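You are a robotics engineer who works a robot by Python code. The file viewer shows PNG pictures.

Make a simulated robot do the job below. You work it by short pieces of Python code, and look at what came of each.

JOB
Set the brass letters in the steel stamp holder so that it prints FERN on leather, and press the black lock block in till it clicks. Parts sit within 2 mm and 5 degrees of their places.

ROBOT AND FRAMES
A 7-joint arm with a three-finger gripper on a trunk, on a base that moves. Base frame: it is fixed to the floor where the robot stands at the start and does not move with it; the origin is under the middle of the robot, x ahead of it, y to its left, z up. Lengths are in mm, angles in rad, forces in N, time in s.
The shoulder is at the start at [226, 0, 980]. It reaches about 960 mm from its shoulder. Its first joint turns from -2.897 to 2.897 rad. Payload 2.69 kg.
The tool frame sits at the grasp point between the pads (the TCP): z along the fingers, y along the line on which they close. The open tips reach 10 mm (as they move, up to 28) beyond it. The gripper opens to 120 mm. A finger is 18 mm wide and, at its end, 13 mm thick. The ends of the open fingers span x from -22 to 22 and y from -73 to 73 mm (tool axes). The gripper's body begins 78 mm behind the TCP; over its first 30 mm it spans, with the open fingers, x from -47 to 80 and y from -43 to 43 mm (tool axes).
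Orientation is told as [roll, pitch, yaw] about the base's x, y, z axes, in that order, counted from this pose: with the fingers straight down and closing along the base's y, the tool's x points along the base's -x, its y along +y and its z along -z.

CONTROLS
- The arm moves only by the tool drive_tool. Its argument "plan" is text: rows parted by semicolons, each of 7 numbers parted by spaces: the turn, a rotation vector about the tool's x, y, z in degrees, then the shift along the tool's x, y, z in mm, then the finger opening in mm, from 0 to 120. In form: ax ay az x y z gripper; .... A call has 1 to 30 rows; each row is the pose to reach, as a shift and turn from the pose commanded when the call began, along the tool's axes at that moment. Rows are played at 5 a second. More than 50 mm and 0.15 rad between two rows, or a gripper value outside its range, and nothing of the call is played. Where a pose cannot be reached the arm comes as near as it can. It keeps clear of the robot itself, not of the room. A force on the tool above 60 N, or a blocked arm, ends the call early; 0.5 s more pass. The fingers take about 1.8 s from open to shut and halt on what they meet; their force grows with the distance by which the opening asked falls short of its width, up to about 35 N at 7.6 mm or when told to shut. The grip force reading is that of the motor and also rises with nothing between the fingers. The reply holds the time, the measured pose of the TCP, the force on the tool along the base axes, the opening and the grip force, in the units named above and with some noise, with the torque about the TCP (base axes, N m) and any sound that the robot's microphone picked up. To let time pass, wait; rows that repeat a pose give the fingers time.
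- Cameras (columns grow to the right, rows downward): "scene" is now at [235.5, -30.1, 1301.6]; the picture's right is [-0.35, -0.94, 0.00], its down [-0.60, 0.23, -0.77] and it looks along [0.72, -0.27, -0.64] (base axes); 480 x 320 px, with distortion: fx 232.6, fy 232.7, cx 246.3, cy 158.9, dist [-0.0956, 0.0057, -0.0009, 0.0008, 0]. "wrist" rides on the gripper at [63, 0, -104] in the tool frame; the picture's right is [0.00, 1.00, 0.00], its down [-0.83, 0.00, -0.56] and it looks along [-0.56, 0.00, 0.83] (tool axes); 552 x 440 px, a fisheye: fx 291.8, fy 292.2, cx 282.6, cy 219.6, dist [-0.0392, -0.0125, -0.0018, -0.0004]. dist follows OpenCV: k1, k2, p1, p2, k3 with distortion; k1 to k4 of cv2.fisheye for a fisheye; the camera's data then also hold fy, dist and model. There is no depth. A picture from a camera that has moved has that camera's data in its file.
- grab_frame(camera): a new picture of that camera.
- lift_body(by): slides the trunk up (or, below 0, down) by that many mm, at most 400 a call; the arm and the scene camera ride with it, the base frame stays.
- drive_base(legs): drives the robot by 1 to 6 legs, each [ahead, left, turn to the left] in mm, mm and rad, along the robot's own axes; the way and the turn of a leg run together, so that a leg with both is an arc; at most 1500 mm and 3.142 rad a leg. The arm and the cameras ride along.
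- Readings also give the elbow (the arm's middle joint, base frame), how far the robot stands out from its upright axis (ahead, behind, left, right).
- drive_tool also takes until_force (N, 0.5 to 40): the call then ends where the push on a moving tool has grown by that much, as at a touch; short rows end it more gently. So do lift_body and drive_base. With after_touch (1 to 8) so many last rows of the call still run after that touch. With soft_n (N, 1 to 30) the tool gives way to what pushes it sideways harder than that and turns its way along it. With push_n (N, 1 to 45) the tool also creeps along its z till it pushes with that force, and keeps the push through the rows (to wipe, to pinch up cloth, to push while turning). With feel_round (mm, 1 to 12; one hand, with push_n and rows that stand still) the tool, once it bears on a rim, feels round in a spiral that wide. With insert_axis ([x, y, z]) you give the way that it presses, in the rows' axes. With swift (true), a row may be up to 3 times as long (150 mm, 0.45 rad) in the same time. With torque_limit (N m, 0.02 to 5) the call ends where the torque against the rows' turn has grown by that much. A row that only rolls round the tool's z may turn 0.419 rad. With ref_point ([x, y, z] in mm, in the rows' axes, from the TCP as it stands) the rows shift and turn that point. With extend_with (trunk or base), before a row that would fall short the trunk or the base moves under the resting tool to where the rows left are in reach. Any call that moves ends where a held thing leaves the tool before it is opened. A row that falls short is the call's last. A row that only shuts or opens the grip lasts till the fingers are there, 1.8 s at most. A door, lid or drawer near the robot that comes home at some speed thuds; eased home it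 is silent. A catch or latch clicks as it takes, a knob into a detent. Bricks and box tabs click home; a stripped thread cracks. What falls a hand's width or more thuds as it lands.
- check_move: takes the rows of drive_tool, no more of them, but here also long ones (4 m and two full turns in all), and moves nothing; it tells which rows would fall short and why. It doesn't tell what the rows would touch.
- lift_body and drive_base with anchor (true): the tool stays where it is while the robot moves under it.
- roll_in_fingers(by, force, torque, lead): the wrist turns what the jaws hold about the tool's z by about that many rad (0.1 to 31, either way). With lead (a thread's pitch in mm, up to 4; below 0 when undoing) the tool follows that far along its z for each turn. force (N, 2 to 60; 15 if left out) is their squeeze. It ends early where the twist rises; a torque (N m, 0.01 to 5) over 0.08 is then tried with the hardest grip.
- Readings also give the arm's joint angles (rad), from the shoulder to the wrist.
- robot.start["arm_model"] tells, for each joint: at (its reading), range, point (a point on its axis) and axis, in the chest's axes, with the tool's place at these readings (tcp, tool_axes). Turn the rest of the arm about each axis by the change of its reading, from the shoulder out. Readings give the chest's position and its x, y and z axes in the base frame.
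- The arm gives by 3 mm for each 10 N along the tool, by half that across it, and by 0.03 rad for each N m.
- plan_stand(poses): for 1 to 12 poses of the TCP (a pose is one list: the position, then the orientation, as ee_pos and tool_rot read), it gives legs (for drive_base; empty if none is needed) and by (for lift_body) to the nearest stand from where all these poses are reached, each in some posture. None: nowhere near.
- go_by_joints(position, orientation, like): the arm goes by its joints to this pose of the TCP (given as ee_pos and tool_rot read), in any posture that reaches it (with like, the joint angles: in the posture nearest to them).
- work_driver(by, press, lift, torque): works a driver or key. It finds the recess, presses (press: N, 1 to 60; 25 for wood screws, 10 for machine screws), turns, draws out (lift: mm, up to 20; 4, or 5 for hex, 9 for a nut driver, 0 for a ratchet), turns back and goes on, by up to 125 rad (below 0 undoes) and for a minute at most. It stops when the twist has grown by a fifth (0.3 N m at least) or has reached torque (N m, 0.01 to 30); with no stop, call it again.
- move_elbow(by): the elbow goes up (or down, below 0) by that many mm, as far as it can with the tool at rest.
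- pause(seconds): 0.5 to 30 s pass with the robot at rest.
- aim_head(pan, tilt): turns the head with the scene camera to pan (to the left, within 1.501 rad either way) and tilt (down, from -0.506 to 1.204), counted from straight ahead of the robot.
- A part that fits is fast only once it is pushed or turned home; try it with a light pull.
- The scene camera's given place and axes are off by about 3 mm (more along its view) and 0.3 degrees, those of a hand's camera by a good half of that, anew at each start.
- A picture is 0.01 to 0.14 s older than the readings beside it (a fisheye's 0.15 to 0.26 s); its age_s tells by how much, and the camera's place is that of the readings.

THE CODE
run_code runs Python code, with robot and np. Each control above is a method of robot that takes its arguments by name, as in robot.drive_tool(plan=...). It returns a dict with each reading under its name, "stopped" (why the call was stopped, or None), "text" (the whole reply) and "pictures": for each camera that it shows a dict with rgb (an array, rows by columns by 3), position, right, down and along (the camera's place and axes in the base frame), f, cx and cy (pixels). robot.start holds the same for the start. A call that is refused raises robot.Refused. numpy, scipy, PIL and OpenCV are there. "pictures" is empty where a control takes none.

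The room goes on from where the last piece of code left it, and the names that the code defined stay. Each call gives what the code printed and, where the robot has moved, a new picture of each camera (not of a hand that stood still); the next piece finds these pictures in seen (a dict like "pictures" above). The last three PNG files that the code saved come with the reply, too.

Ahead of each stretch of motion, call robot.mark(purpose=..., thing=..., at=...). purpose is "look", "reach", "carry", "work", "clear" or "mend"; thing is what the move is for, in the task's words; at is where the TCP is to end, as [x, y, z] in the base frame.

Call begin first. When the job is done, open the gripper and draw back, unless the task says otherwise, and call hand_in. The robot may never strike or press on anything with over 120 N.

Request:
begin()

```text
The code runs in /workdir/runs/start0.
time_s: 0.0
ee_pos: [390.6, -397.0, 1034.8]
tool_rot: [0.0, 0.0, -0.001]
contact_force: [0.4, -0.2, 0.2]
moment: [-0.01, -0.02, -0.02]
opening: 120.0
gripper_force: 0.1
joint angles: [0.155, 2.066, 1.187, 1.737, 1.0, 1.82, 1.079]
elbow: [529.0, -81.7, 1160.7]
trunk travel left (down, up): [-557.0, 56.0]
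robot x, y, heading: [-1.2, 1.7, -0.001]
stands out: [604.0, 306.0, 306.0, 479.0]
chest position: [127.1, -0.0, 979.7]
chest axes: [[1.0, 0.0, 0.0], [0.0, 1.0, 0.0], [0.0, 0.0, 1.0]]
head pan, tilt: [-0.361, 0.698]
at 0 s; pictures: scene, wrist
```

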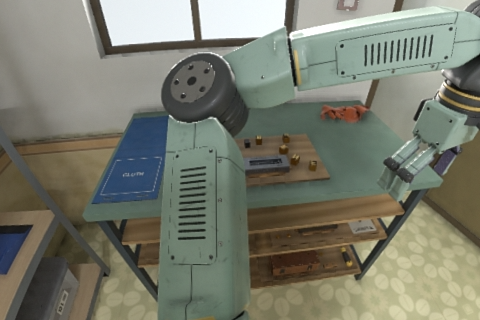

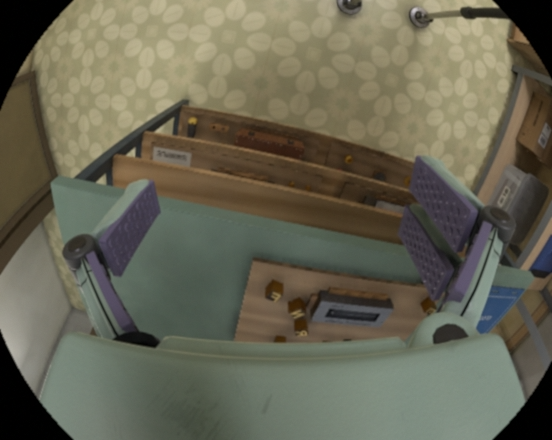

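```python
import cv2, json
from PIL import Image
s=robot.start
for k,v in s.items():
    if k!='pictures': print(k, v)
for c,p in s['pictures'].items():
    print(c,{k:v for k,v in p.items() if k!='rgb'})
def up(rgb,box,sc,name):
    x0,y0,x1,y1=box
    im=cv2.resize(np.ascontiguousarray(rgb[y0:y1,x0:x1]),None,fx=sc,fy=sc,interpolation=cv2.INTER_CUBIC)
    Image.fromarray(im).save(name)
up(s['pictures']['scene']['rgb'],(220,110,360,200),8,'a.png')
up(s['pictures']['wrist']['rgb'],(220,240,460,360),5,'b.png')
```

```text
stopped None
text time_s: 0.0
ee_pos: [390.6, -397.0, 1034.8]
tool_rot: [0.0, 0.0, -0.001]
contact_force: [0.4, -0.2, 0.2]
moment: [-0.01, -0.02, -0.02]
opening: 120.0
gripper_force: 0.1
joint angles: [0.155, 2.066, 1.187, 1.737, 1.0, 1.82, 1.079]
elbow: [529.0, -81.7, 1160.7]
trunk travel left (down, up): [-557.0, 56.0]
robot x, y, heading: [-1.2, 1.7, -0.001]
stands out: [604.0, 306.0, 306.0, 479.0]
chest position: [127.1, -0.0, 979.7]
chest axes: [[1.0, 0.0, 0.0], [0.0, 1.0, 0.0], [0.0, 0.0, 1.0]]
head pan, tilt: [-0.361, 0.698]
time_s 0.0
ee_pos [390.6, -397.0, 1034.8]
tool_rot [0.0, 0.0, -0.001]
contact_force [0.4, -0.2, 0.2]
moment [-0.01, -0.02, -0.02]
opening 120.0
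gripper_force 0.1
joint angles [0.155, 2.066, 1.187, 1.737, 1.0, 1.82, 1.079]
elbow [529.0, -81.7, 1160.7]
trunk travel left (down, up) [-557.0, 56.0]
robot x, y, heading [-1.2, 1.7, -0.001]
stands out [604.0, 306.0, 306.0, 479.0]
chest position [127.1, -0.0, 979.7]
chest axes [[1.0, 0.0, 0.0], [0.0, 1.0, 0.0], [0.0, 0.0, 1.0]]
head pan, tilt [-0.361, 0.698]
arm_model {'at': [0.15481, 2.06577, 1.18665, 1.7373, 1.00025, 1.81968, 1.07844], 'range': [[-2.86234, 2.86234], [-1.15192, 2.16421], [-2.56563, 2.56563], [0.03491, 2.56563], [-2.86234, 2.86234], [-2.00713, 2.00713], [-3.00197, 3.00197]], 'point': [[100.0, 0.0, 100.0], [100.0, 0.0, 0.0], [193.9, -14.7, 51.3], [401.8, -80.2, 182.6], [377.3, -188.5, 229.5], [265.1, -397.5, 289.8], [265.1, -397.5, 219.8]], 'axis': [[0.0, 0.0, -1.0], [-0.1541, -0.9881, 0.0], [0.8695, -0.1356, 0.475], [0.3773, -0.4382, -0.8158], [-0.4585, -0.8538, 0.2466], [0.881, -0.4732, -0.0005], [-0.0006, 0.0, -1.0]], 'slides': [False, False, False, False, False, False, False], 'tcp': [265.0, -397.5, 54.4], 'tool_axes': [[-1.0, 0.0005, 0.0006], [0.0005, 1.0, 0.0], [-0.0006, 0.0, -1.0]]}
scene {'position': array([ 235.5,  -30.1, 1301.6]), 'right': array([-0.3539, -0.9353,  0.    ]), 'down': array([-0.6007,  0.2273, -0.7665]), 'along': array([ 0.7169, -0.2712, -0.6422]), 'f': 232.6, 'cx': 246.3, 'cy': 158.9, 'fy': 232.7, 'dist': array([-0.0956,  0.0057, -0.0009,  0.0008,  0.    ]), 'model': 'radial', 'age_s': 0.045}
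wrist {'position': array([ 328.2, -399.4, 1139.2]), 'right': array([-3.9e-03,  1.0e+00, -6.0e-04]), 'down': array([0.8308, 0.0036, 0.5565]), 'along': array([ 0.5565,  0.0017, -0.8309]), 'f': 291.8, 'cx': 282.6, 'cy': 219.6, 'fy': 292.2, 'dist': array([-0.0392, -0.0125, -0.0018, -0.0004]), 'model': 'fisheye', 'age_s': 0.238}
at 0 s; pictures: a.png, b.png
```

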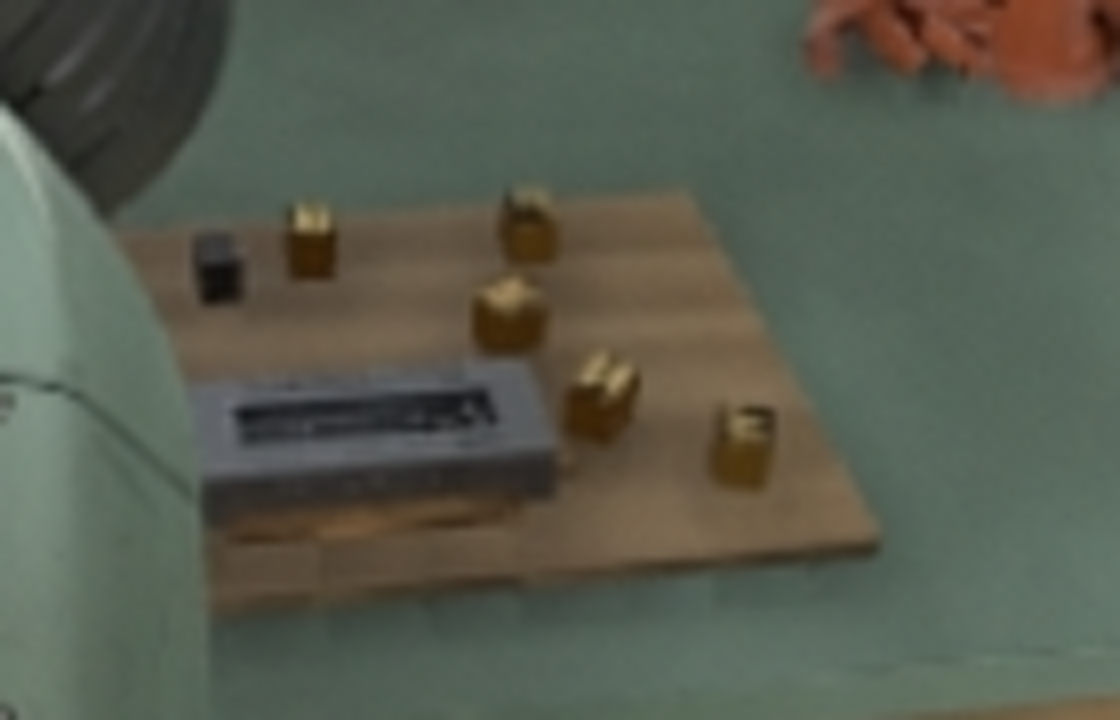

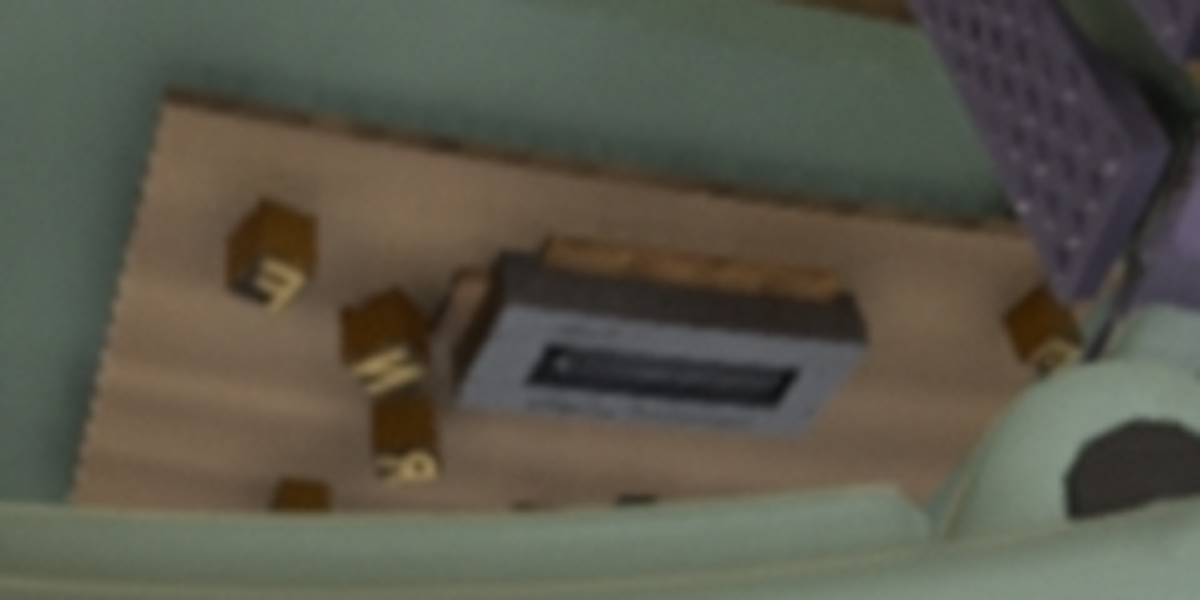

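```python
from scipy.spatial.transform import Rotation as Rot
from scipy.optimize import least_squares
np.set_printoptions(precision=2,suppress=True,linewidth=160)
def Kof(p): return np.array([[p['f'],0,p['cx']],[0,p['fy'],p['cy']],[0,0,1.]])
def Rof(p):
    R=np.array([p['right'],p['down'],p['along']],float).T
    U,_,Vt=np.linalg.svd(R); return U@Vt
def ray(p,uv):
    uv=np.array(uv,float).reshape(-1,1,2)
    if p['model']=='fisheye': n=cv2.fisheye.undistortPoints(uv,Kof(p),np.array(p['dist'],float))
    else: n=cv2.undistortPoints(uv,Kof(p),np.array(p['dist'],float))
    n=n.reshape(-1,2); d=np.c_[n,np.ones(len(n))]@Rof(p).T
    return d/np.linalg.norm(d,axis=1)[:,None]
def proj(p,P):
    P=np.array(P,float).reshape(-1,3); c=(P-p['position'])@Rof(p)
    if p['model']=='fisheye':
        r=np.hypot(c[:,0],c[:,1])+1e-12; th=np.arctan2(r,c[:,2]); k=p['dist']
        td=th*(1+k[0]*th**2+k[1]*th**4+k[2]*th**6+k[3]*th**8)
        return np.c_[p['f']*td*c[:,0]/r+p['cx'],p['fy']*td*c[:,1]/r+p['cy']]
    x=c[:,0]/c[:,2]; y=c[:,1]/c[:,2]; k1,k2,p1,p2,k3=p['dist']; r2=x*x+y*y
    f=1+k1*r2+k2*r2**2+k3*r2**3
    return np.c_[p['f']*(x*f+2*p1*x*y+p2*(r2+2*x*x))+p['cx'],p['fy']*(y*f+p1*(r2+2*y*y)+2*p2*x*y)+p['cy']]
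def onz(p,uv,z):
    d=ray(p,uv); t=(z-p['position'][2])/d[:,2]; return p['position']+d*t[:,None]
def tri(obs):
    A=np.zeros((3,3));b=np.zeros(3)
    for p,uv in obs:
        d=ray(p,uv)[0]; M=np.eye(3)-np.outer(d,d); A+=M;b+=M@p['position']
    X=np.linalg.solve(A,b)
    return X,[np.round(proj(p,X)[0]-uv,1) for p,uv in obs]
S0=s['pictures']['scene'];W0=s['pictures']['wrist']
def sa(u,v): return np.array([220+(u+.5)/8-.5,110+(v+.5)/8-.5])
def wb(u,v): return np.array([220+(u+.5)/5-.5,240+(v+.5)/5-.5])
for n,a,b in [('board corner',(880,538),(165,100)),('E',(748,420),(268,283)),('N',(605,372),(385,370)),('R',(510,292),(405,466)),('holder near right top',(556,450),(500,300)),('holder far right',(530,360),(455,405)),('slot near left',(240,445),(797,370)),('slot far left',(236,406),(778,407)),('slot nr',(497,425),(547,345)),('slot fr',(488,388),(527,383))]:
    print(n,*tri([(S0,sa(*a)),(W0,wb(*b))]))
def ortho(p,c,z,half,sc,yaw=0,interp=cv2.INTER_CUBIC):
    # view from above, up = direction yaw, right = its right
    hx,hy=(half,half) if np.isscalar(half) else half
    U,V=np.meshgrid((np.arange(int(2*hx*sc))+.5)/sc-hx,(np.arange(int(2*hy*sc))+.5)/sc-hy)
    f=np.array([np.cos(yaw),np.sin(yaw)]); r=np.array([np.sin(yaw),-np.cos(yaw)])
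    XY=np.array(c[:2])+U[...,None]*r-V[...,None]*f
    P=np.c_[XY.reshape(-1,2),np.full(U.size,z)]
    uv=proj(p,P).reshape(U.shape+(2,)).astype(np.float32)
    return cv2.remap(p['rgb'],uv[...,0],uv[...,1],interp)
Image.fromarray(cv2.resize(S0['rgb'],None,fx=3,fy=3,interpolation=cv2.INTER_CUBIC)).save('a.png')
Image.fromarray(cv2.resize(W0['rgb'][::-1,::-1].copy(),None,fx=2.5,fy=2.5,interpolation=cv2.INTER_CUBIC)).save('b.png')
```

```text
board corner [ 614.3  -442.7   814.62] [array([-0.1, -0.8]), array([ 0.2, -1.6])]
E [ 666.78 -412.24  840.63] [array([-0.1, -0.8]), array([ 0.3, -1.5])]
N [ 711.08 -374.66  841.06] [array([-0. , -0.7]), array([ 0.2, -1.2])]
R [ 772.37 -364.98  839.53] [array([ 0. , -0.5]), array([ 0.2, -0.9])]
holder near right top [ 683.83 -338.6   834.05] [array([-0.1, -0.7]), array([ 0.2, -1.3])]
holder far right [ 728.01 -350.15  842.58] [array([-0., -1.]), array([ 0.4, -1.7])]
slot near left [ 728.06 -226.89  835.57] [array([-0. , -0.8]), array([ 0.2, -1.3])]
slot far left [ 743.8  -231.4   840.62] [array([-0. , -0.7]), array([ 0.2, -1.1])]
slot nr [ 700.83 -321.66  839.  ] [array([-0. , -0.9]), array([ 0.3, -1.6])]
slot fr [ 718.51 -326.66  841.73] [array([-0. , -0.8]), array([ 0.3, -1.4])]
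at 0 s; pictures: a.png, b.png
```

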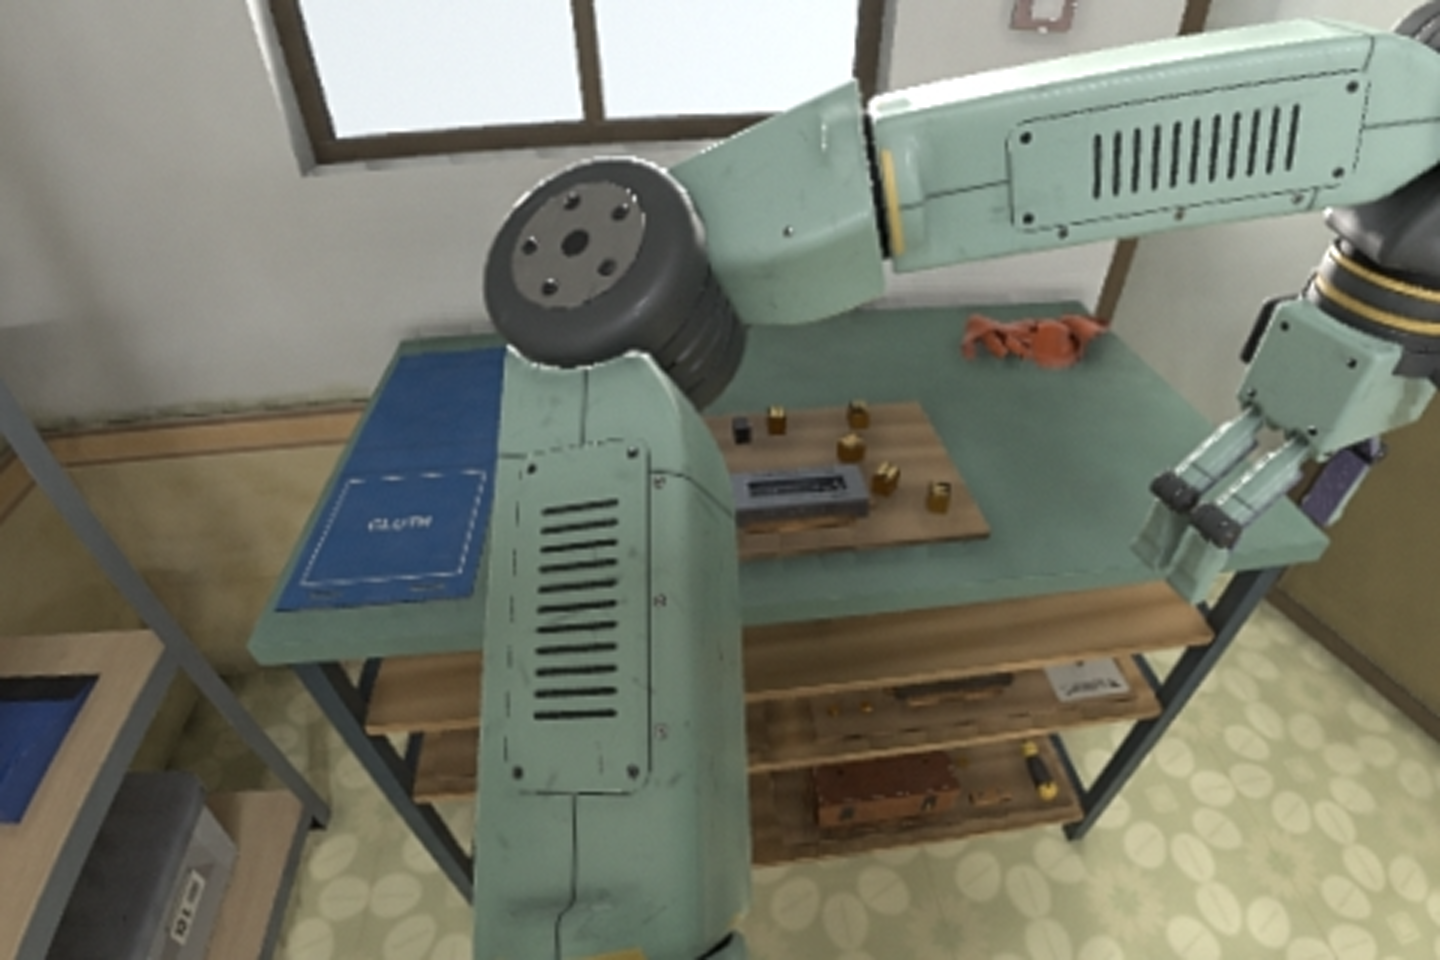

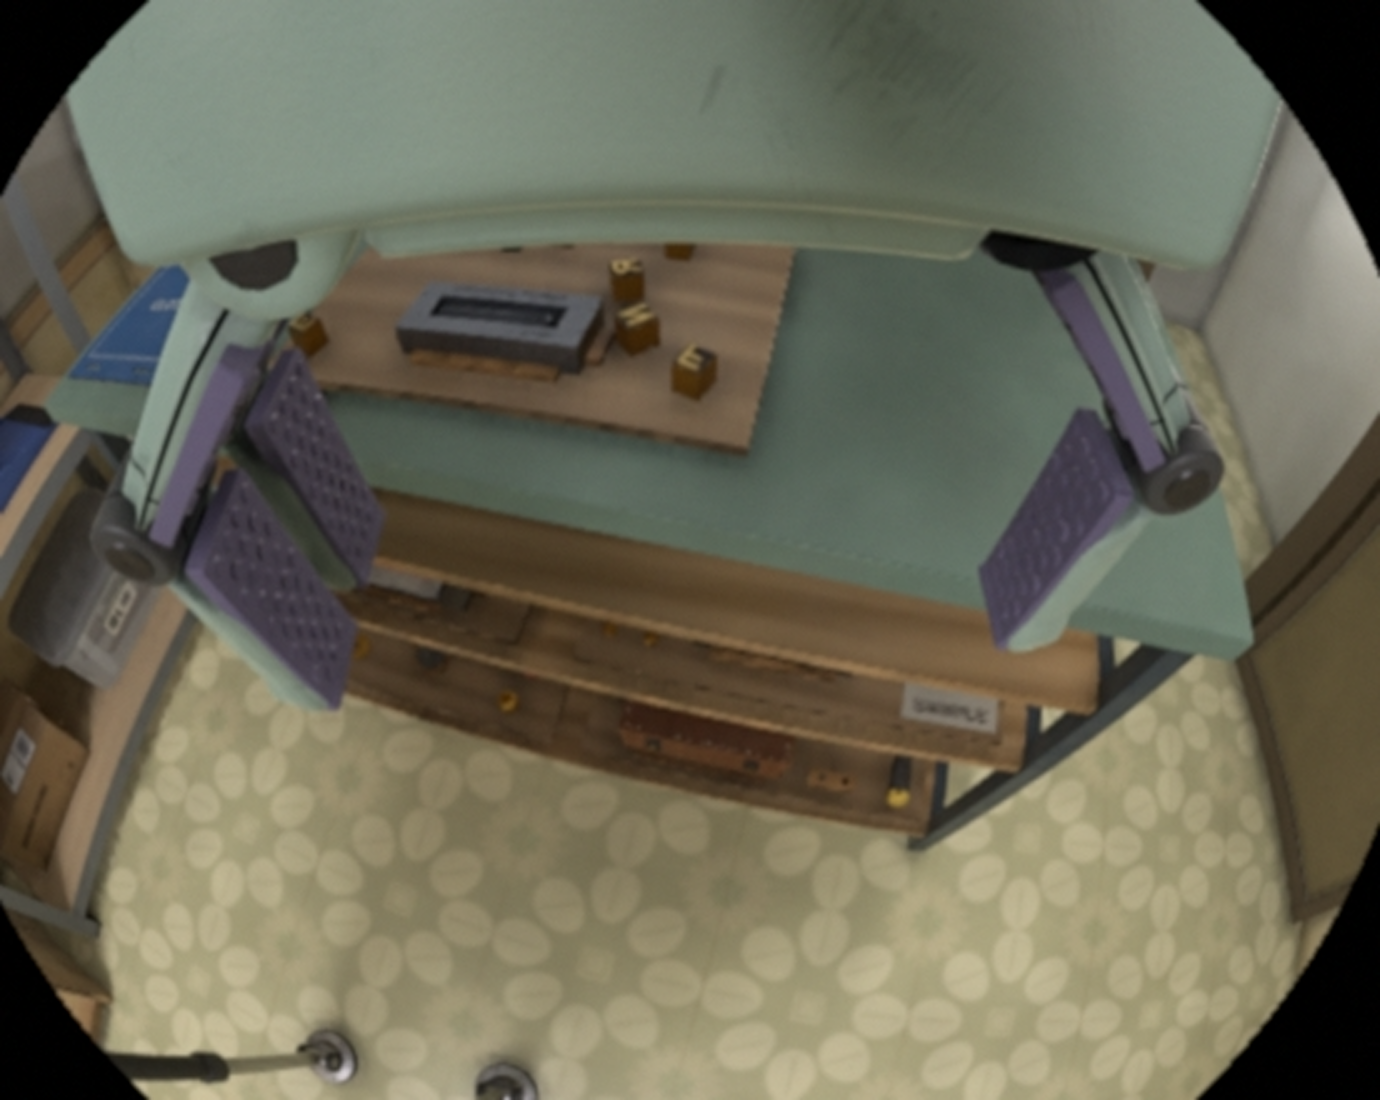

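```python
R0=np.diag([-1.,1,-1])
def Rtool(rpy): return Rot.from_euler('xyz',rpy).as_matrix()@R0
def rpy_of(R): return Rot.from_matrix(R@R0).as_euler('xyz')
for i in range(5):
    r=robot.grab_frame(camera='wrist')
    p=r['pictures']['wrist']
    print({k:r[k] for k in r if k in('time_s','ee_pos','tool_rot','robot x, y, heading')},p['position'],np.round(p['along'],4).tolist())
print(r['text'])
def rowstr(p0,Rc,P,R,g):
    rv=np.degrees(Rot.from_matrix(Rc.T@R).as_rotvec()); d=Rc.T@(np.array(P,float)-p0)
    return ' '.join('%.3f'%x for x in [*rv,*d,g])
p0=np.array(s['ee_pos']);Rc=Rtool(s['tool_rot'])
for P,yw in [((735,-290,930),-15),((722,-277,845),-15),((722,-277,845),75),((722,-277,845),-105),((860,-330,835),-105),((860,-330,835),75)]:
    print(P,yw,robot.check_move(plan=rowstr(p0,Rc,P,Rtool([0,0,np.radians(yw)]),120))['text'])
```

```text
{} [ 328.2 -399.4 1139.2] [0.5565, 0.0017, -0.8309]
{} [ 328.2 -399.4 1139.2] [0.5565, 0.0017, -0.8309]
{} [ 328.2 -399.4 1139.2] [0.5565, 0.0017, -0.8309]
{} [ 328.2 -399.4 1139.2] [0.5565, 0.0017, -0.8309]
{} [ 328.2 -399.4 1139.2] [0.5565, 0.0017, -0.8309]
taken
(735, -290, 930) -15 every row is in reach
(722, -277, 845) -15 every row is in reach
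(722, -277, 845) 75 every row is in reach
(722, -277, 845) -105 would fall short: row 1 (row 1: joint 7 at its end (1 is at the shoulder); short by 99.0 mm and 0.454 rad; another posture of the arm reaches the last pose; with extend_with the robot looks for a place from which the rows are in reach)
(860, -330, 835) -105 would fall short: row 1 (row 1: joint 7 at its end (1 is at the shoulder); short by 177.0 mm and 0.628 rad; another posture of the arm reaches the last pose; with extend_with the robot looks for a place from which the rows are in reach)
(860, -330, 835) 75 every row is in reach
at 0 s; pictures: scene, wrist
```

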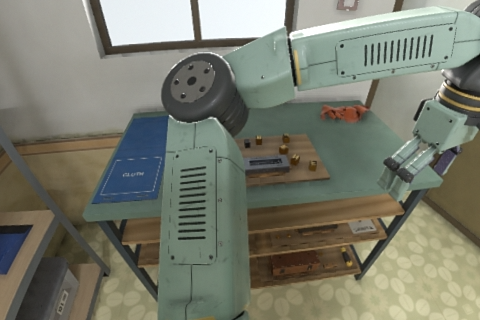

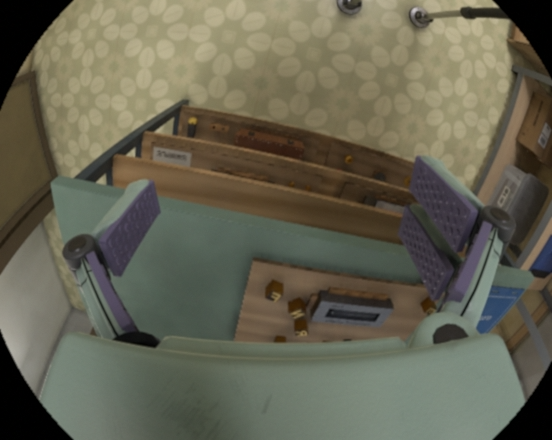

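```python
from scipy.interpolate import PchipInterpolator
CMD={'p':np.array(s['ee_pos'],float),'R':Rtool(s['tool_rot']),'g':120.,'yaw':0.}
LOG=[]
def RY(yw): return Rtool([0,0,np.radians(yw)])
def brief(r):
    print({k:r.get(k) for k in ('time_s','ee_pos','tool_rot','contact_force','moment','opening','gripper_force','stopped')})
def play(rows,show=True,**kw):
    plan='; '.join(rowstr(CMD['p'],CMD['R'],P,R,g) for P,R,g in rows)
    r=robot.drive_tool(plan=plan,**kw)
    if r['stopped'] is None:
        CMD['p']=np.array(rows[-1][0],float);CMD['R']=rows[-1][1]
    else:
        CMD['p']=np.array(r['ee_pos'],float);CMD['R']=Rtool(r['tool_rot'])
    CMD['g']=rows[-1][2];CMD['yaw']=np.degrees(rpy_of(CMD['R'])[2])
    LOG.append(r)
    if show: print(r['text'])
    return r
def path(way,step=40.,astep=7.5,nmin=2):
    # way: list of (x,y,z,yaw_deg,grip); a smooth path from the commanded pose
    W=np.array([[*CMD['p'],CMD['yaw'],CMD['g']]]+[list(w) for w in way],float)
    L=np.maximum(np.linalg.norm(np.diff(W[:,:3],axis=0),axis=1)/step,np.abs(np.diff(W[:,3]))/astep)
    L=np.maximum(L,.3); t=np.r_[0,np.cumsum(L)]
    f=PchipInterpolator(t,W)
    n=max(nmin,int(np.ceil(t[-1]*1.1)))
    while True:
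        u=np.linspace(0,1,n+1); u=0.7*u+0.3*(3*u*u-2*u**3)
        Q=f(u*t[-1])
        if np.linalg.norm(np.diff(Q[:,:3],axis=0),axis=1).max()<min(49,step*1.2) and np.abs(np.diff(Q[:,3])).max()<8.2: break
        n+=1
    return [(q[:3],RY(q[3]),float(np.clip(q[4],0,120))) for q in Q[1:]]
def shot(cam='wrist',n=6):
    ps=[robot.grab_frame(camera=cam)['pictures'][cam] for i in range(n)]
    p=dict(ps[-1]); p['rgb']=np.clip(np.mean([q['rgb'].astype(float) for q in ps],0)+.5,0,255).astype(np.uint8)
    for k in('position','right','down','along'): p[k]=np.mean([q[k] for q in ps],0)
    return p
robot.mark(purpose='look',thing='brass letters and stamp holder',at=[745,-290,935])
r=play(path([(745,-290,935,-15,120)]))
W1=shot();S1=shot('scene')
Image.fromarray(ortho(W1,(765,-290),840,(210,140),3.2,np.radians(-15))).save('a.png')
```

```text
time_s: 2.7
ee_pos: [745.9, -289.8, 937.4]
tool_rot: [-0.004, 0.001, -0.262]
contact_force: [0.3, -0.5, -0.4]
moment: [-0.01, 0.02, 0.01]
opening: 120.0
gripper_force: 0.0
joint angles: [-0.143, 1.824, 1.388, 1.248, 1.377, 1.819, 2.248]
elbow: [575.8, 13.8, 1076.3]
joints allow a turn about the tool's z of: [0.698, -5.236]
trunk travel left (down, up): [-557.0, 56.0]
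robot x, y, heading: [-1.2, 1.7, -0.001]
stands out: [796.0, 306.0, 306.0, 369.0]
chest position: [124.8, 1.4, 979.6]
chest axes: [[1.0, 0.0, 0.0001], [0.0, 1.0, 0.0001], [-0.0001, -0.0001, 1.0]]
head pan, tilt: [-0.361, 0.698]
at 3 s; pictures: scene, wrist, a.png
```

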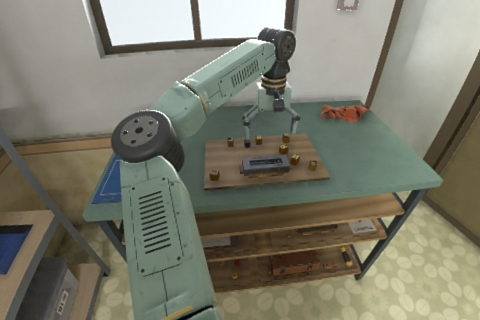

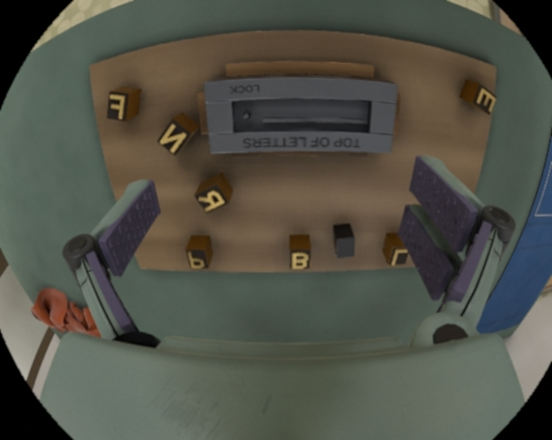

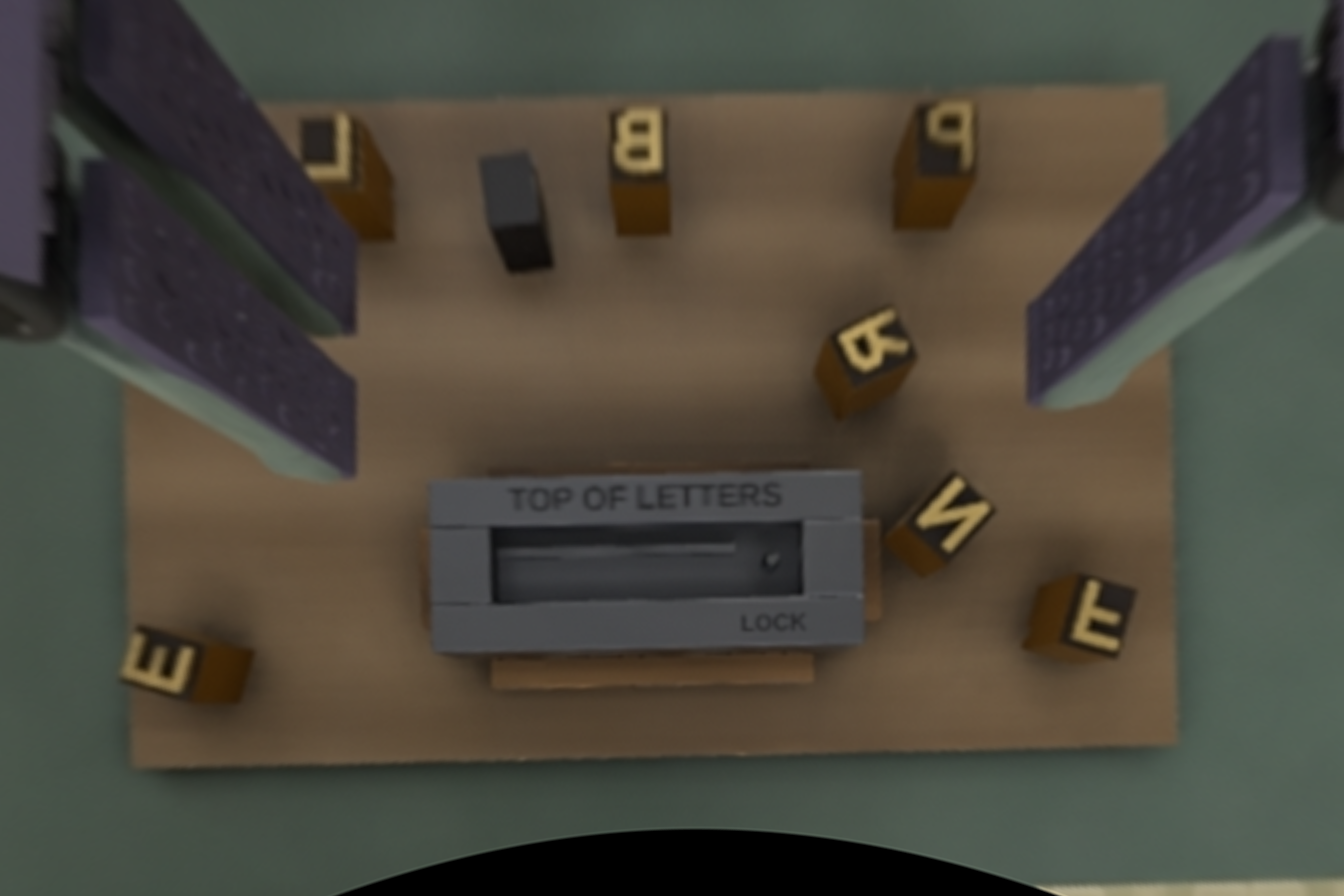

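```python
up(W1['rgb'][::-1,::-1],(552-410,440-170,552-190,440-50),6,'a.png')
up(S1['rgb'],(195,120,340,200),9,'b.png')
def o2w(u,v,c,half,sc,yaw):
    hx,hy=(half,half) if np.isscalar(half) else half
    f=np.array([np.cos(yaw),np.sin(yaw)]); r=np.array([np.sin(yaw),-np.cos(yaw)])
    return np.array(c[:2])+((u+.5)/sc-hx)*r-((v+.5)/sc-hy)*f
Y=np.radians(-15)
approx={n:o2w(u,v,(765,-290),(210,140),3.2,Y) for n,(u,v) in dict(N=(955,515),R=(873,345),E=(160,662),F=(1098,615),K=(508,188),B=(638,142),P=(947,137),L=(328,150),H=(648,562)).items()}
print(approx)
def gam(im,g=0.6): return (255*(im/255.)**g).astype(np.uint8)
t=[gam(ortho(W1,approx[n],840,28,8,Y)) for n in 'NREFKB']
Image.fromarray(np.vstack([np.hstack(t[:3]),np.hstack(t[3:])])).save('c.png')
print({k:v for k,v in W1.items() if k!='rgb'})
```

```text
{'N': array([ 721.7 , -370.12]), 'R': array([ 779.64, -359.11]), 'E': array([ 741.62, -118.25]), 'F': array([ 679.94, -405.19]), 'K': array([ 856.55, -261.64]), 'B': array([ 859.93, -304.6 ]), 'P': array([ 836.44, -398.27]), 'L': array([ 882.58, -210.38]), 'H': array([ 732.34, -273.65])}
{'position': array([ 685.6, -274.4, 1039.5]), 'right': array([ 0.25,  0.97, -0.  ]), 'down': array([ 0.81, -0.21,  0.55]), 'along': array([ 0.53, -0.14, -0.83]), 'f': 291.8, 'cx': 282.6, 'cy': 219.6, 'fy': 292.2, 'dist': array([-0.04, -0.01, -0.  , -0.  ]), 'model': 'fisheye', 'age_s': 0.235}
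at 3 s; pictures: a.png, b.png, c.png
```

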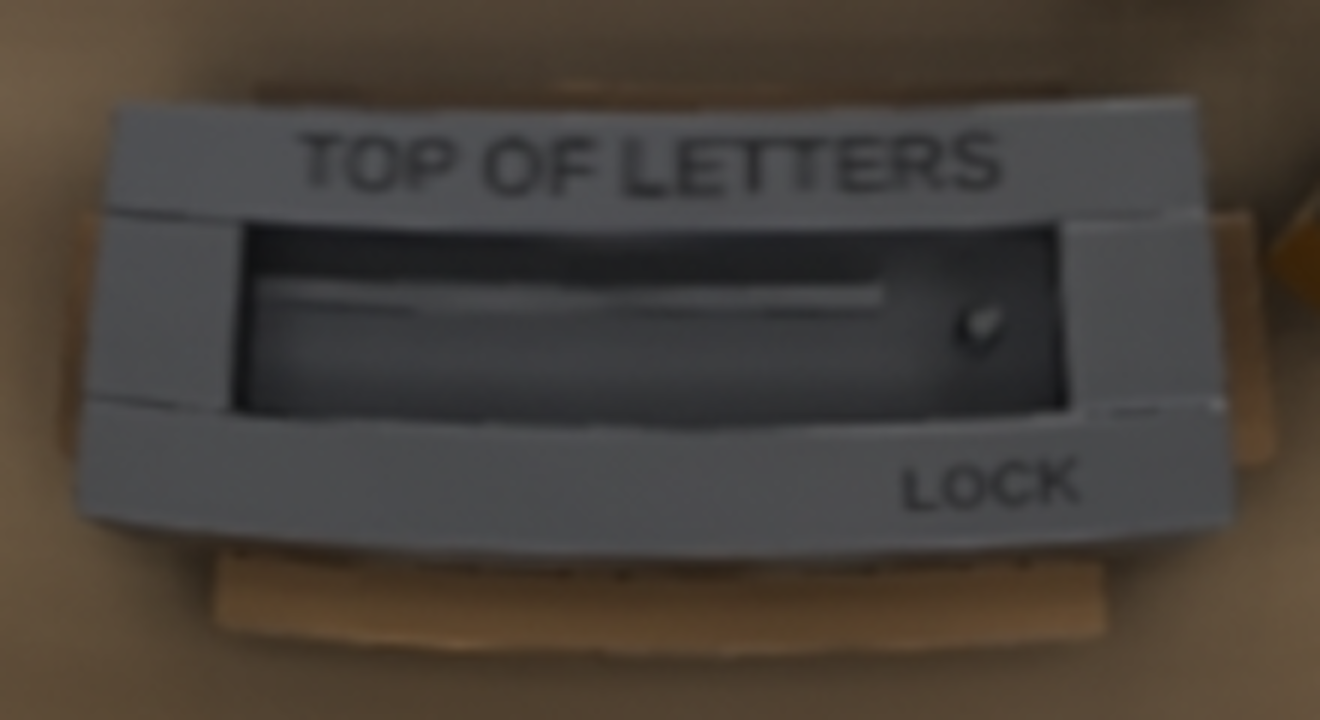

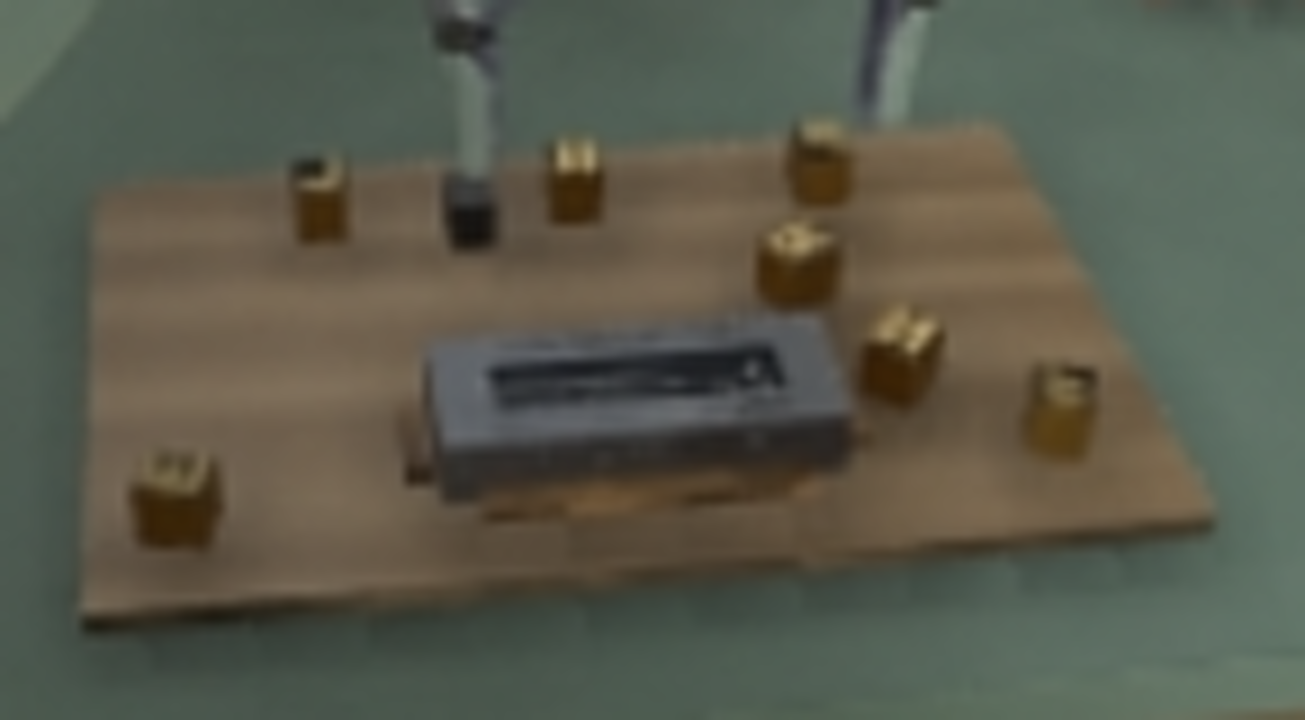

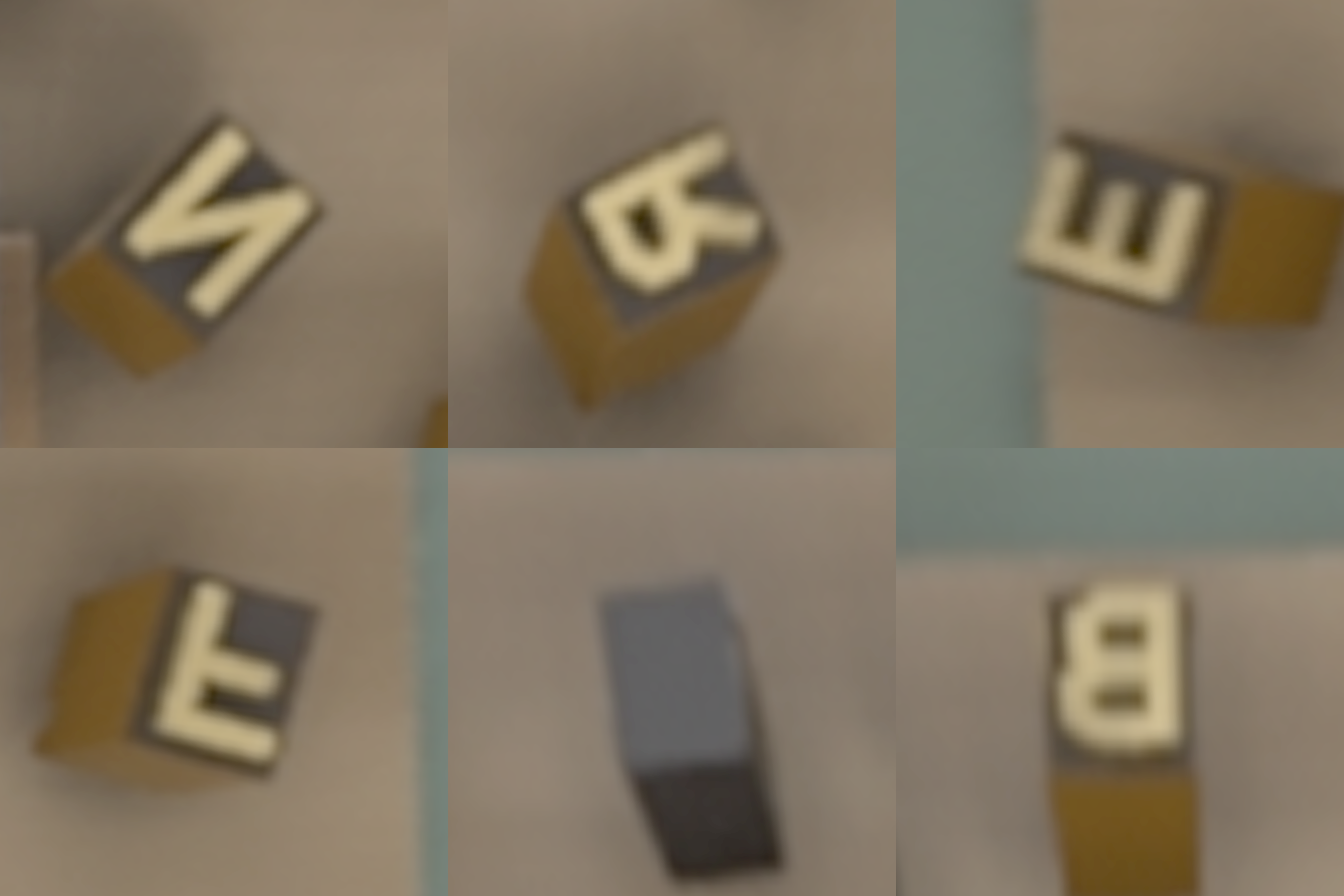

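```python
def sb(u,v): return np.array([195+(u+.5)/9-.5,120+(v+.5)/9-.5])
def wa(u,v): return np.array([551-(142+(u+.5)/6-.5),439-(270+(v+.5)/6-.5)])
def w1o(u,v): return proj(W1,[*o2w(u,v,(765,-290),(210,140),3.2,Y),840])[0]
for n,o in [('H far left',[(W1,wa(117,106)),(S1,sb(428,345)),(W0,wb(805,437))]),
 ('H far right',[(W1,wa(1195,96)),(S1,sb(820,315)),(W0,wb(455,405))]),
 ('H near right',[(W1,wa(1236,522)),(S1,sb(850,415)),(W0,wb(500,300))]),
 ('H near left',[(W1,wa(78,514)),(S1,sb(440,447)),(W0,wb(866,342))]),
 ('slot fl',[(W1,wa(245,222)),(S1,sb(490,368)),(W0,wb(778,407))]),
 ('slot fr',[(W1,wa(1060,222)),(S1,sb(778,346)),(W0,wb(527,383))]),
 ('slot nr',[(W1,wa(1070,410)),(S1,sb(787,388)),(W0,wb(547,345))]),
 ('slot nl',[(W1,wa(231,411)),(S1,sb(495,410)),(W0,wb(797,370))]),
 ('board nr',[(W1,w1o(1177,744)),(S1,sb(1215,518)),(W0,wb(165,100))]),
 ('board nl',[(W1,w1o(134,768)),(S1,sb(82,617))]),
 ('board fr',[(W1,w1o(1164,85)),(S1,sb(997,122))]),
 ('N',[(W1,w1o(955,515)),(S1,sb(905,328)),(W0,wb(385,370))]),
 ('R',[(W1,w1o(873,345)),(S1,sb(800,238)),(W0,wb(405,466))]),
 ('F',[(W1,w1o(1098,615)),(S1,sb(1067,380)),(W0,wb(268,283))]),
 ('E',[(W1,w1o(160,662)),(S1,sb(175,472))]),
 ]:
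    print(n,*tri(o), '| wrist only', tri([o[0],o[2]])[0] if len(o)>2 else '')
t=[]
for p,(u,v),h in [(W0,wb(385,345),16),(W0,wb(270,255),16),(S1,sb(903,355),10),(W1,(178,134),26),(W1,(124,103),26),(W1,(213,193),26)]:
    im=cv2.getRectSubPix(p['rgb'],(2*h,2*h),(float(round(u))+.5,float(round(v))+.5))
    t.append(gam(cv2.resize(im,(440,440),interpolation=cv2.INTER_LANCZOS4),0.6))
Image.fromarray(np.vstack([np.hstack(t[:3]),np.hstack(t[3:])])).save('a.png')
Image.fromarray(gam(ortho(W1,approx['H'],838,(80,40),8,np.radians(-13.7)),.5)).save('b.png')
```

```text
H far left [ 771.38 -214.67  836.73] [array([-2.5, -4.8]), array([-1.2, -1.5]), array([-0.8, -0.9])] | wrist only [ 775.99 -212.17  835.83]
H far right [ 741.33 -350.81  832.98] [array([-5.1, -3.1]), array([-1.9, -1.2]), array([-0.9, -1.6])] | wrist only [ 745.27 -348.36  833.16]
H near right [ 689.46 -338.16  829.22] [array([-4. , -0.5]), array([-1.2, -0.6]), array([-0.1, -1.3])] | wrist only [ 691.41 -336.63  829.53]
H near left [ 721.6  -201.5   832.38] [array([-3.7, -2.8]), array([-1.1, -0.9]), array([-0.1, -0.4])] | wrist only [ 724.41 -199.32  831.32]
slot fl [ 753.1  -229.98  835.1 ] [array([-3.8, -5. ]), array([-1.5, -1.3]), array([-0.9, -0.5])] | wrist only [ 758.24 -226.86  832.87]
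slot fr [ 729.67 -327.63  833.93] [array([-4.7, -4.3]), array([-2. , -1.1]), array([-1.4, -1. ])] | wrist only [ 733.83 -325.02  833.45]
slot nr [ 708.17 -321.81  833.25] [array([-4.4, -2.4]), array([-1.6, -1.1]), array([-0.7, -1.5])] | wrist only [ 711.02 -319.79  834.02]
slot nl [ 731.81 -225.04  833.8 ] [array([-4.9, -2.2]), array([-1.1, -1. ]), array([ 0.5, -0.9])] | wrist only [ 734.48 -223.36  833.72]
board nr [ 623.15 -446.61  803.66] [array([-1.8, -1. ]), array([-1.6, -0.8]), array([-1.4, -2. ])] | wrist only [ 625.78 -444.23  805.06]
board nl [713.74 -75.39 805.14] [array([-2.7, -2.6]), array([-0.9, -0.8])] | wrist only 
board fr [ 876.59 -523.85  785.1 ] [array([-1. ,  0.8]), array([-0.3,  0.3])] | wrist only 
N [ 720.66 -375.73  833.44] [array([-3.7, -1.5]), array([-1.5, -0.7]), array([-0.8, -1.3])] | wrist only [ 723.16 -373.81  833.76]
R [ 780.32 -365.05  834.07] [array([-4.6, -1.2]), array([-1.4, -0.6]), array([-0.2, -0.9])] | wrist only [ 783.91 -363.49  832.77]
F [ 677.41 -414.78  830.97] [array([-4.1, -0.6]), array([-1.8, -0.5]), array([-1.1, -1.6])] | wrist only [ 680.13 -412.27  831.09]
E [ 740.68 -116.15  832.63] [array([-3.1, -3.2]), array([-0.9, -0.9])] | wrist only
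at 3 s; pictures: a.png, b.png
```

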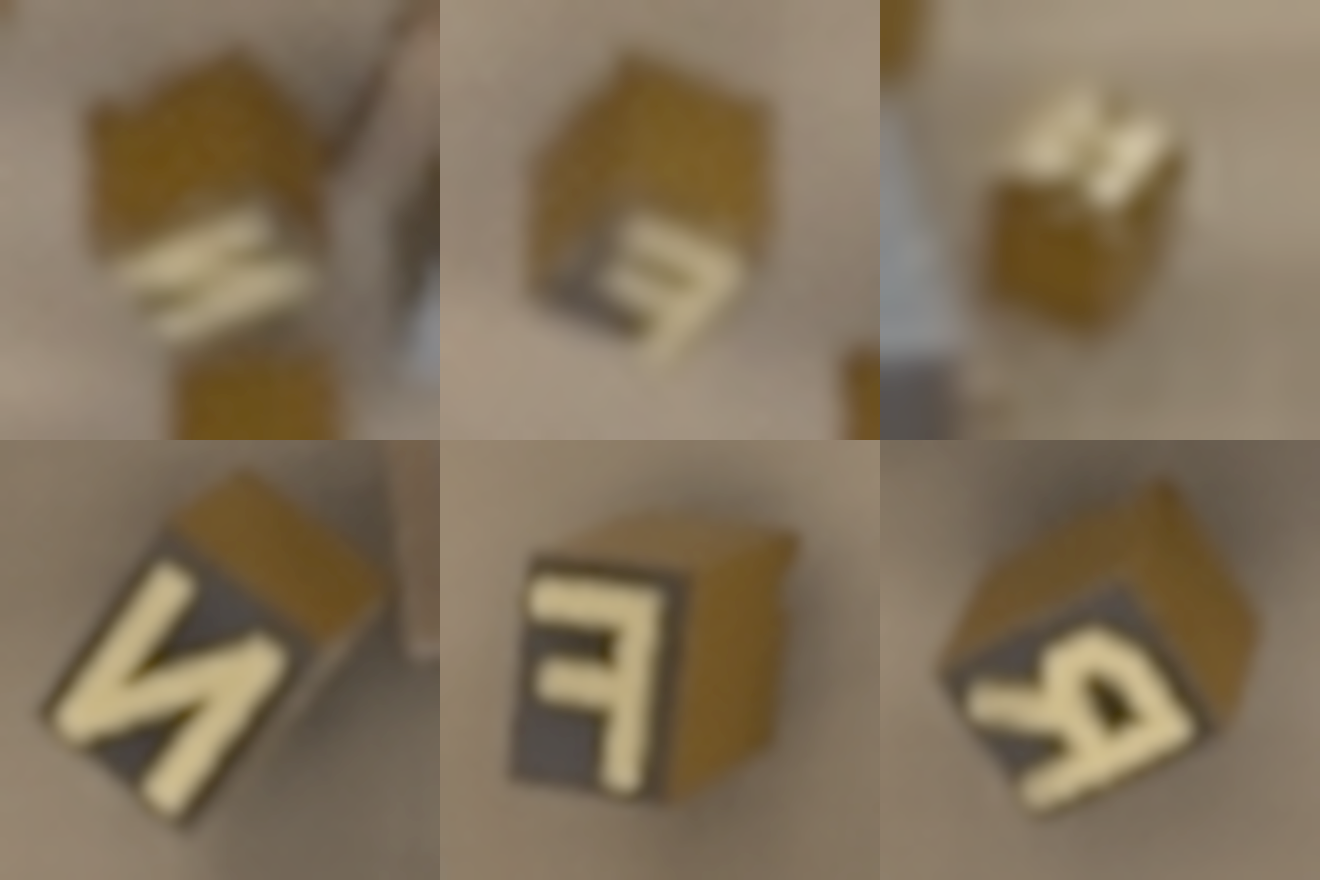

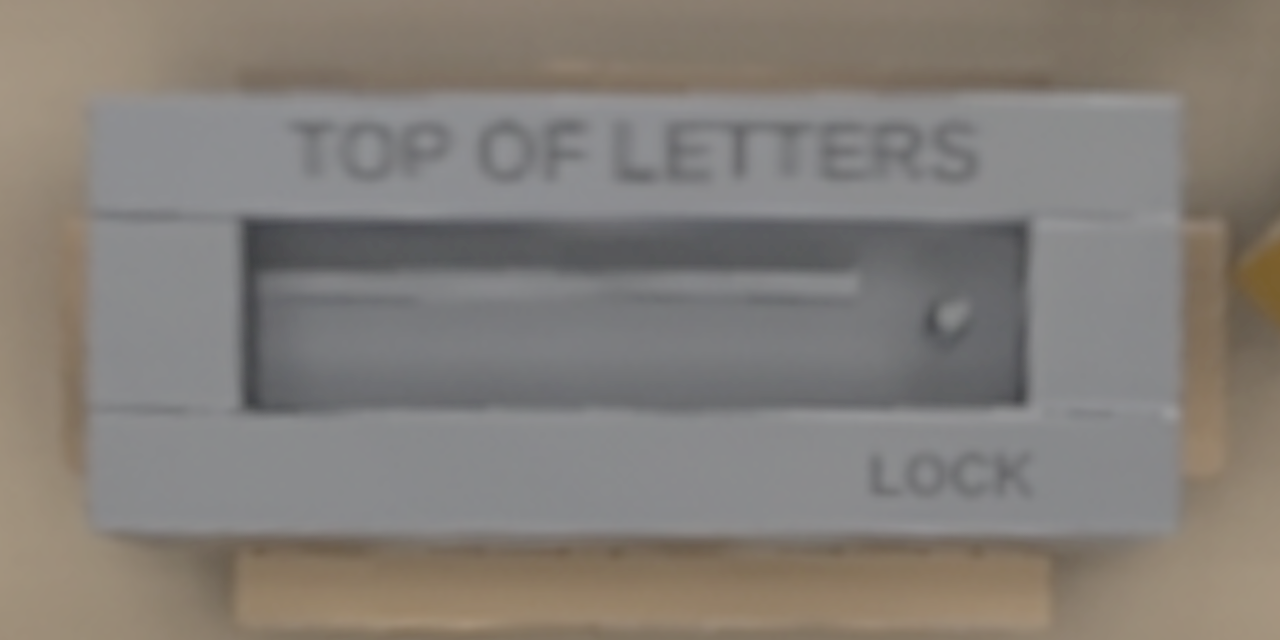

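```python
def chk(ws):
    rows=[];cur=np.array([*CMD['p'],CMD['yaw']])
    for w in ws:
        w=np.array(w,float); n=int(np.ceil(max(1,abs(w[3]-cur[3])/90)))
        for i in range(1,n+1):
            q=cur+(w-cur)*i/n; rows.append(rowstr(CMD['p'],CMD['R'],q[:3],RY(q[3]),40))
        cur=w
    return robot.check_move(plan='; '.join(rows))['text']
print(chk([(723,-373,890,213),(723,-373,850,213),(723,-373,890,213),(744,-236,890,256.3),(744,-236,860,262),(783,-363,850,190),(738,-255,860,76.3),(742,-114,850,150),(733,-273,860,262)]))
print(chk([(680,-411,850,242),(729,-292,860,76.3),(862,-261,850,83)]))
# camera in tool frame
def tool_of(p):
    return None
Rt=RY(-15);print('cam in tool',Rt.T@(W1['position']-CMD['p']),(Rt.T@Rof(W1)).round(4).tolist())
Rt=Rtool(s['tool_rot']);print('cam in tool',Rt.T@(W0['position']-np.array(s['ee_pos'])),(Rt.T@Rof(W0)).round(4).tolist())
t=[]
for (u,v) in [(135,220),(435,220)]:
    t.append(gam(cv2.resize(W1['rgb'][v-80:v+90,u-55:u+55],None,fx=6,fy=6,interpolation=cv2.INTER_CUBIC)))
Image.fromarray(np.hstack(t)).save('a.png')
```

```text
would fall short: row 3, 4, 5, 6, 7, 8, 9, 12, 13 (row 3: joint 7 at its end (1 is at the shoulder); short by 10.0 mm and 1.449 rad; another posture of the arm reaches the last pose; with extend_with the robot looks for a place from which the rows are in reach)
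would fall short: row 3, 4 (row 3: joint 7 at its end (1 is at the shoulder); short by 9.0 mm and 0.82 rad; another posture of the arm reaches the last pose; with extend_with the robot looks for a place from which the rows are in reach)
cam in tool [  61.41   -0.31 -104.5 ] [[0.0054, -0.8336, -0.5523], [1.0, 0.0057, 0.0012], [0.0022, -0.5523, 0.8337]]
cam in tool [  62.4    -2.46 -104.4 ] [[0.0049, -0.8308, -0.5565], [1.0, 0.0044, 0.0022], [0.0006, -0.5565, 0.8308]]
at 3 s; pictures: scene, wrist, a.png
```

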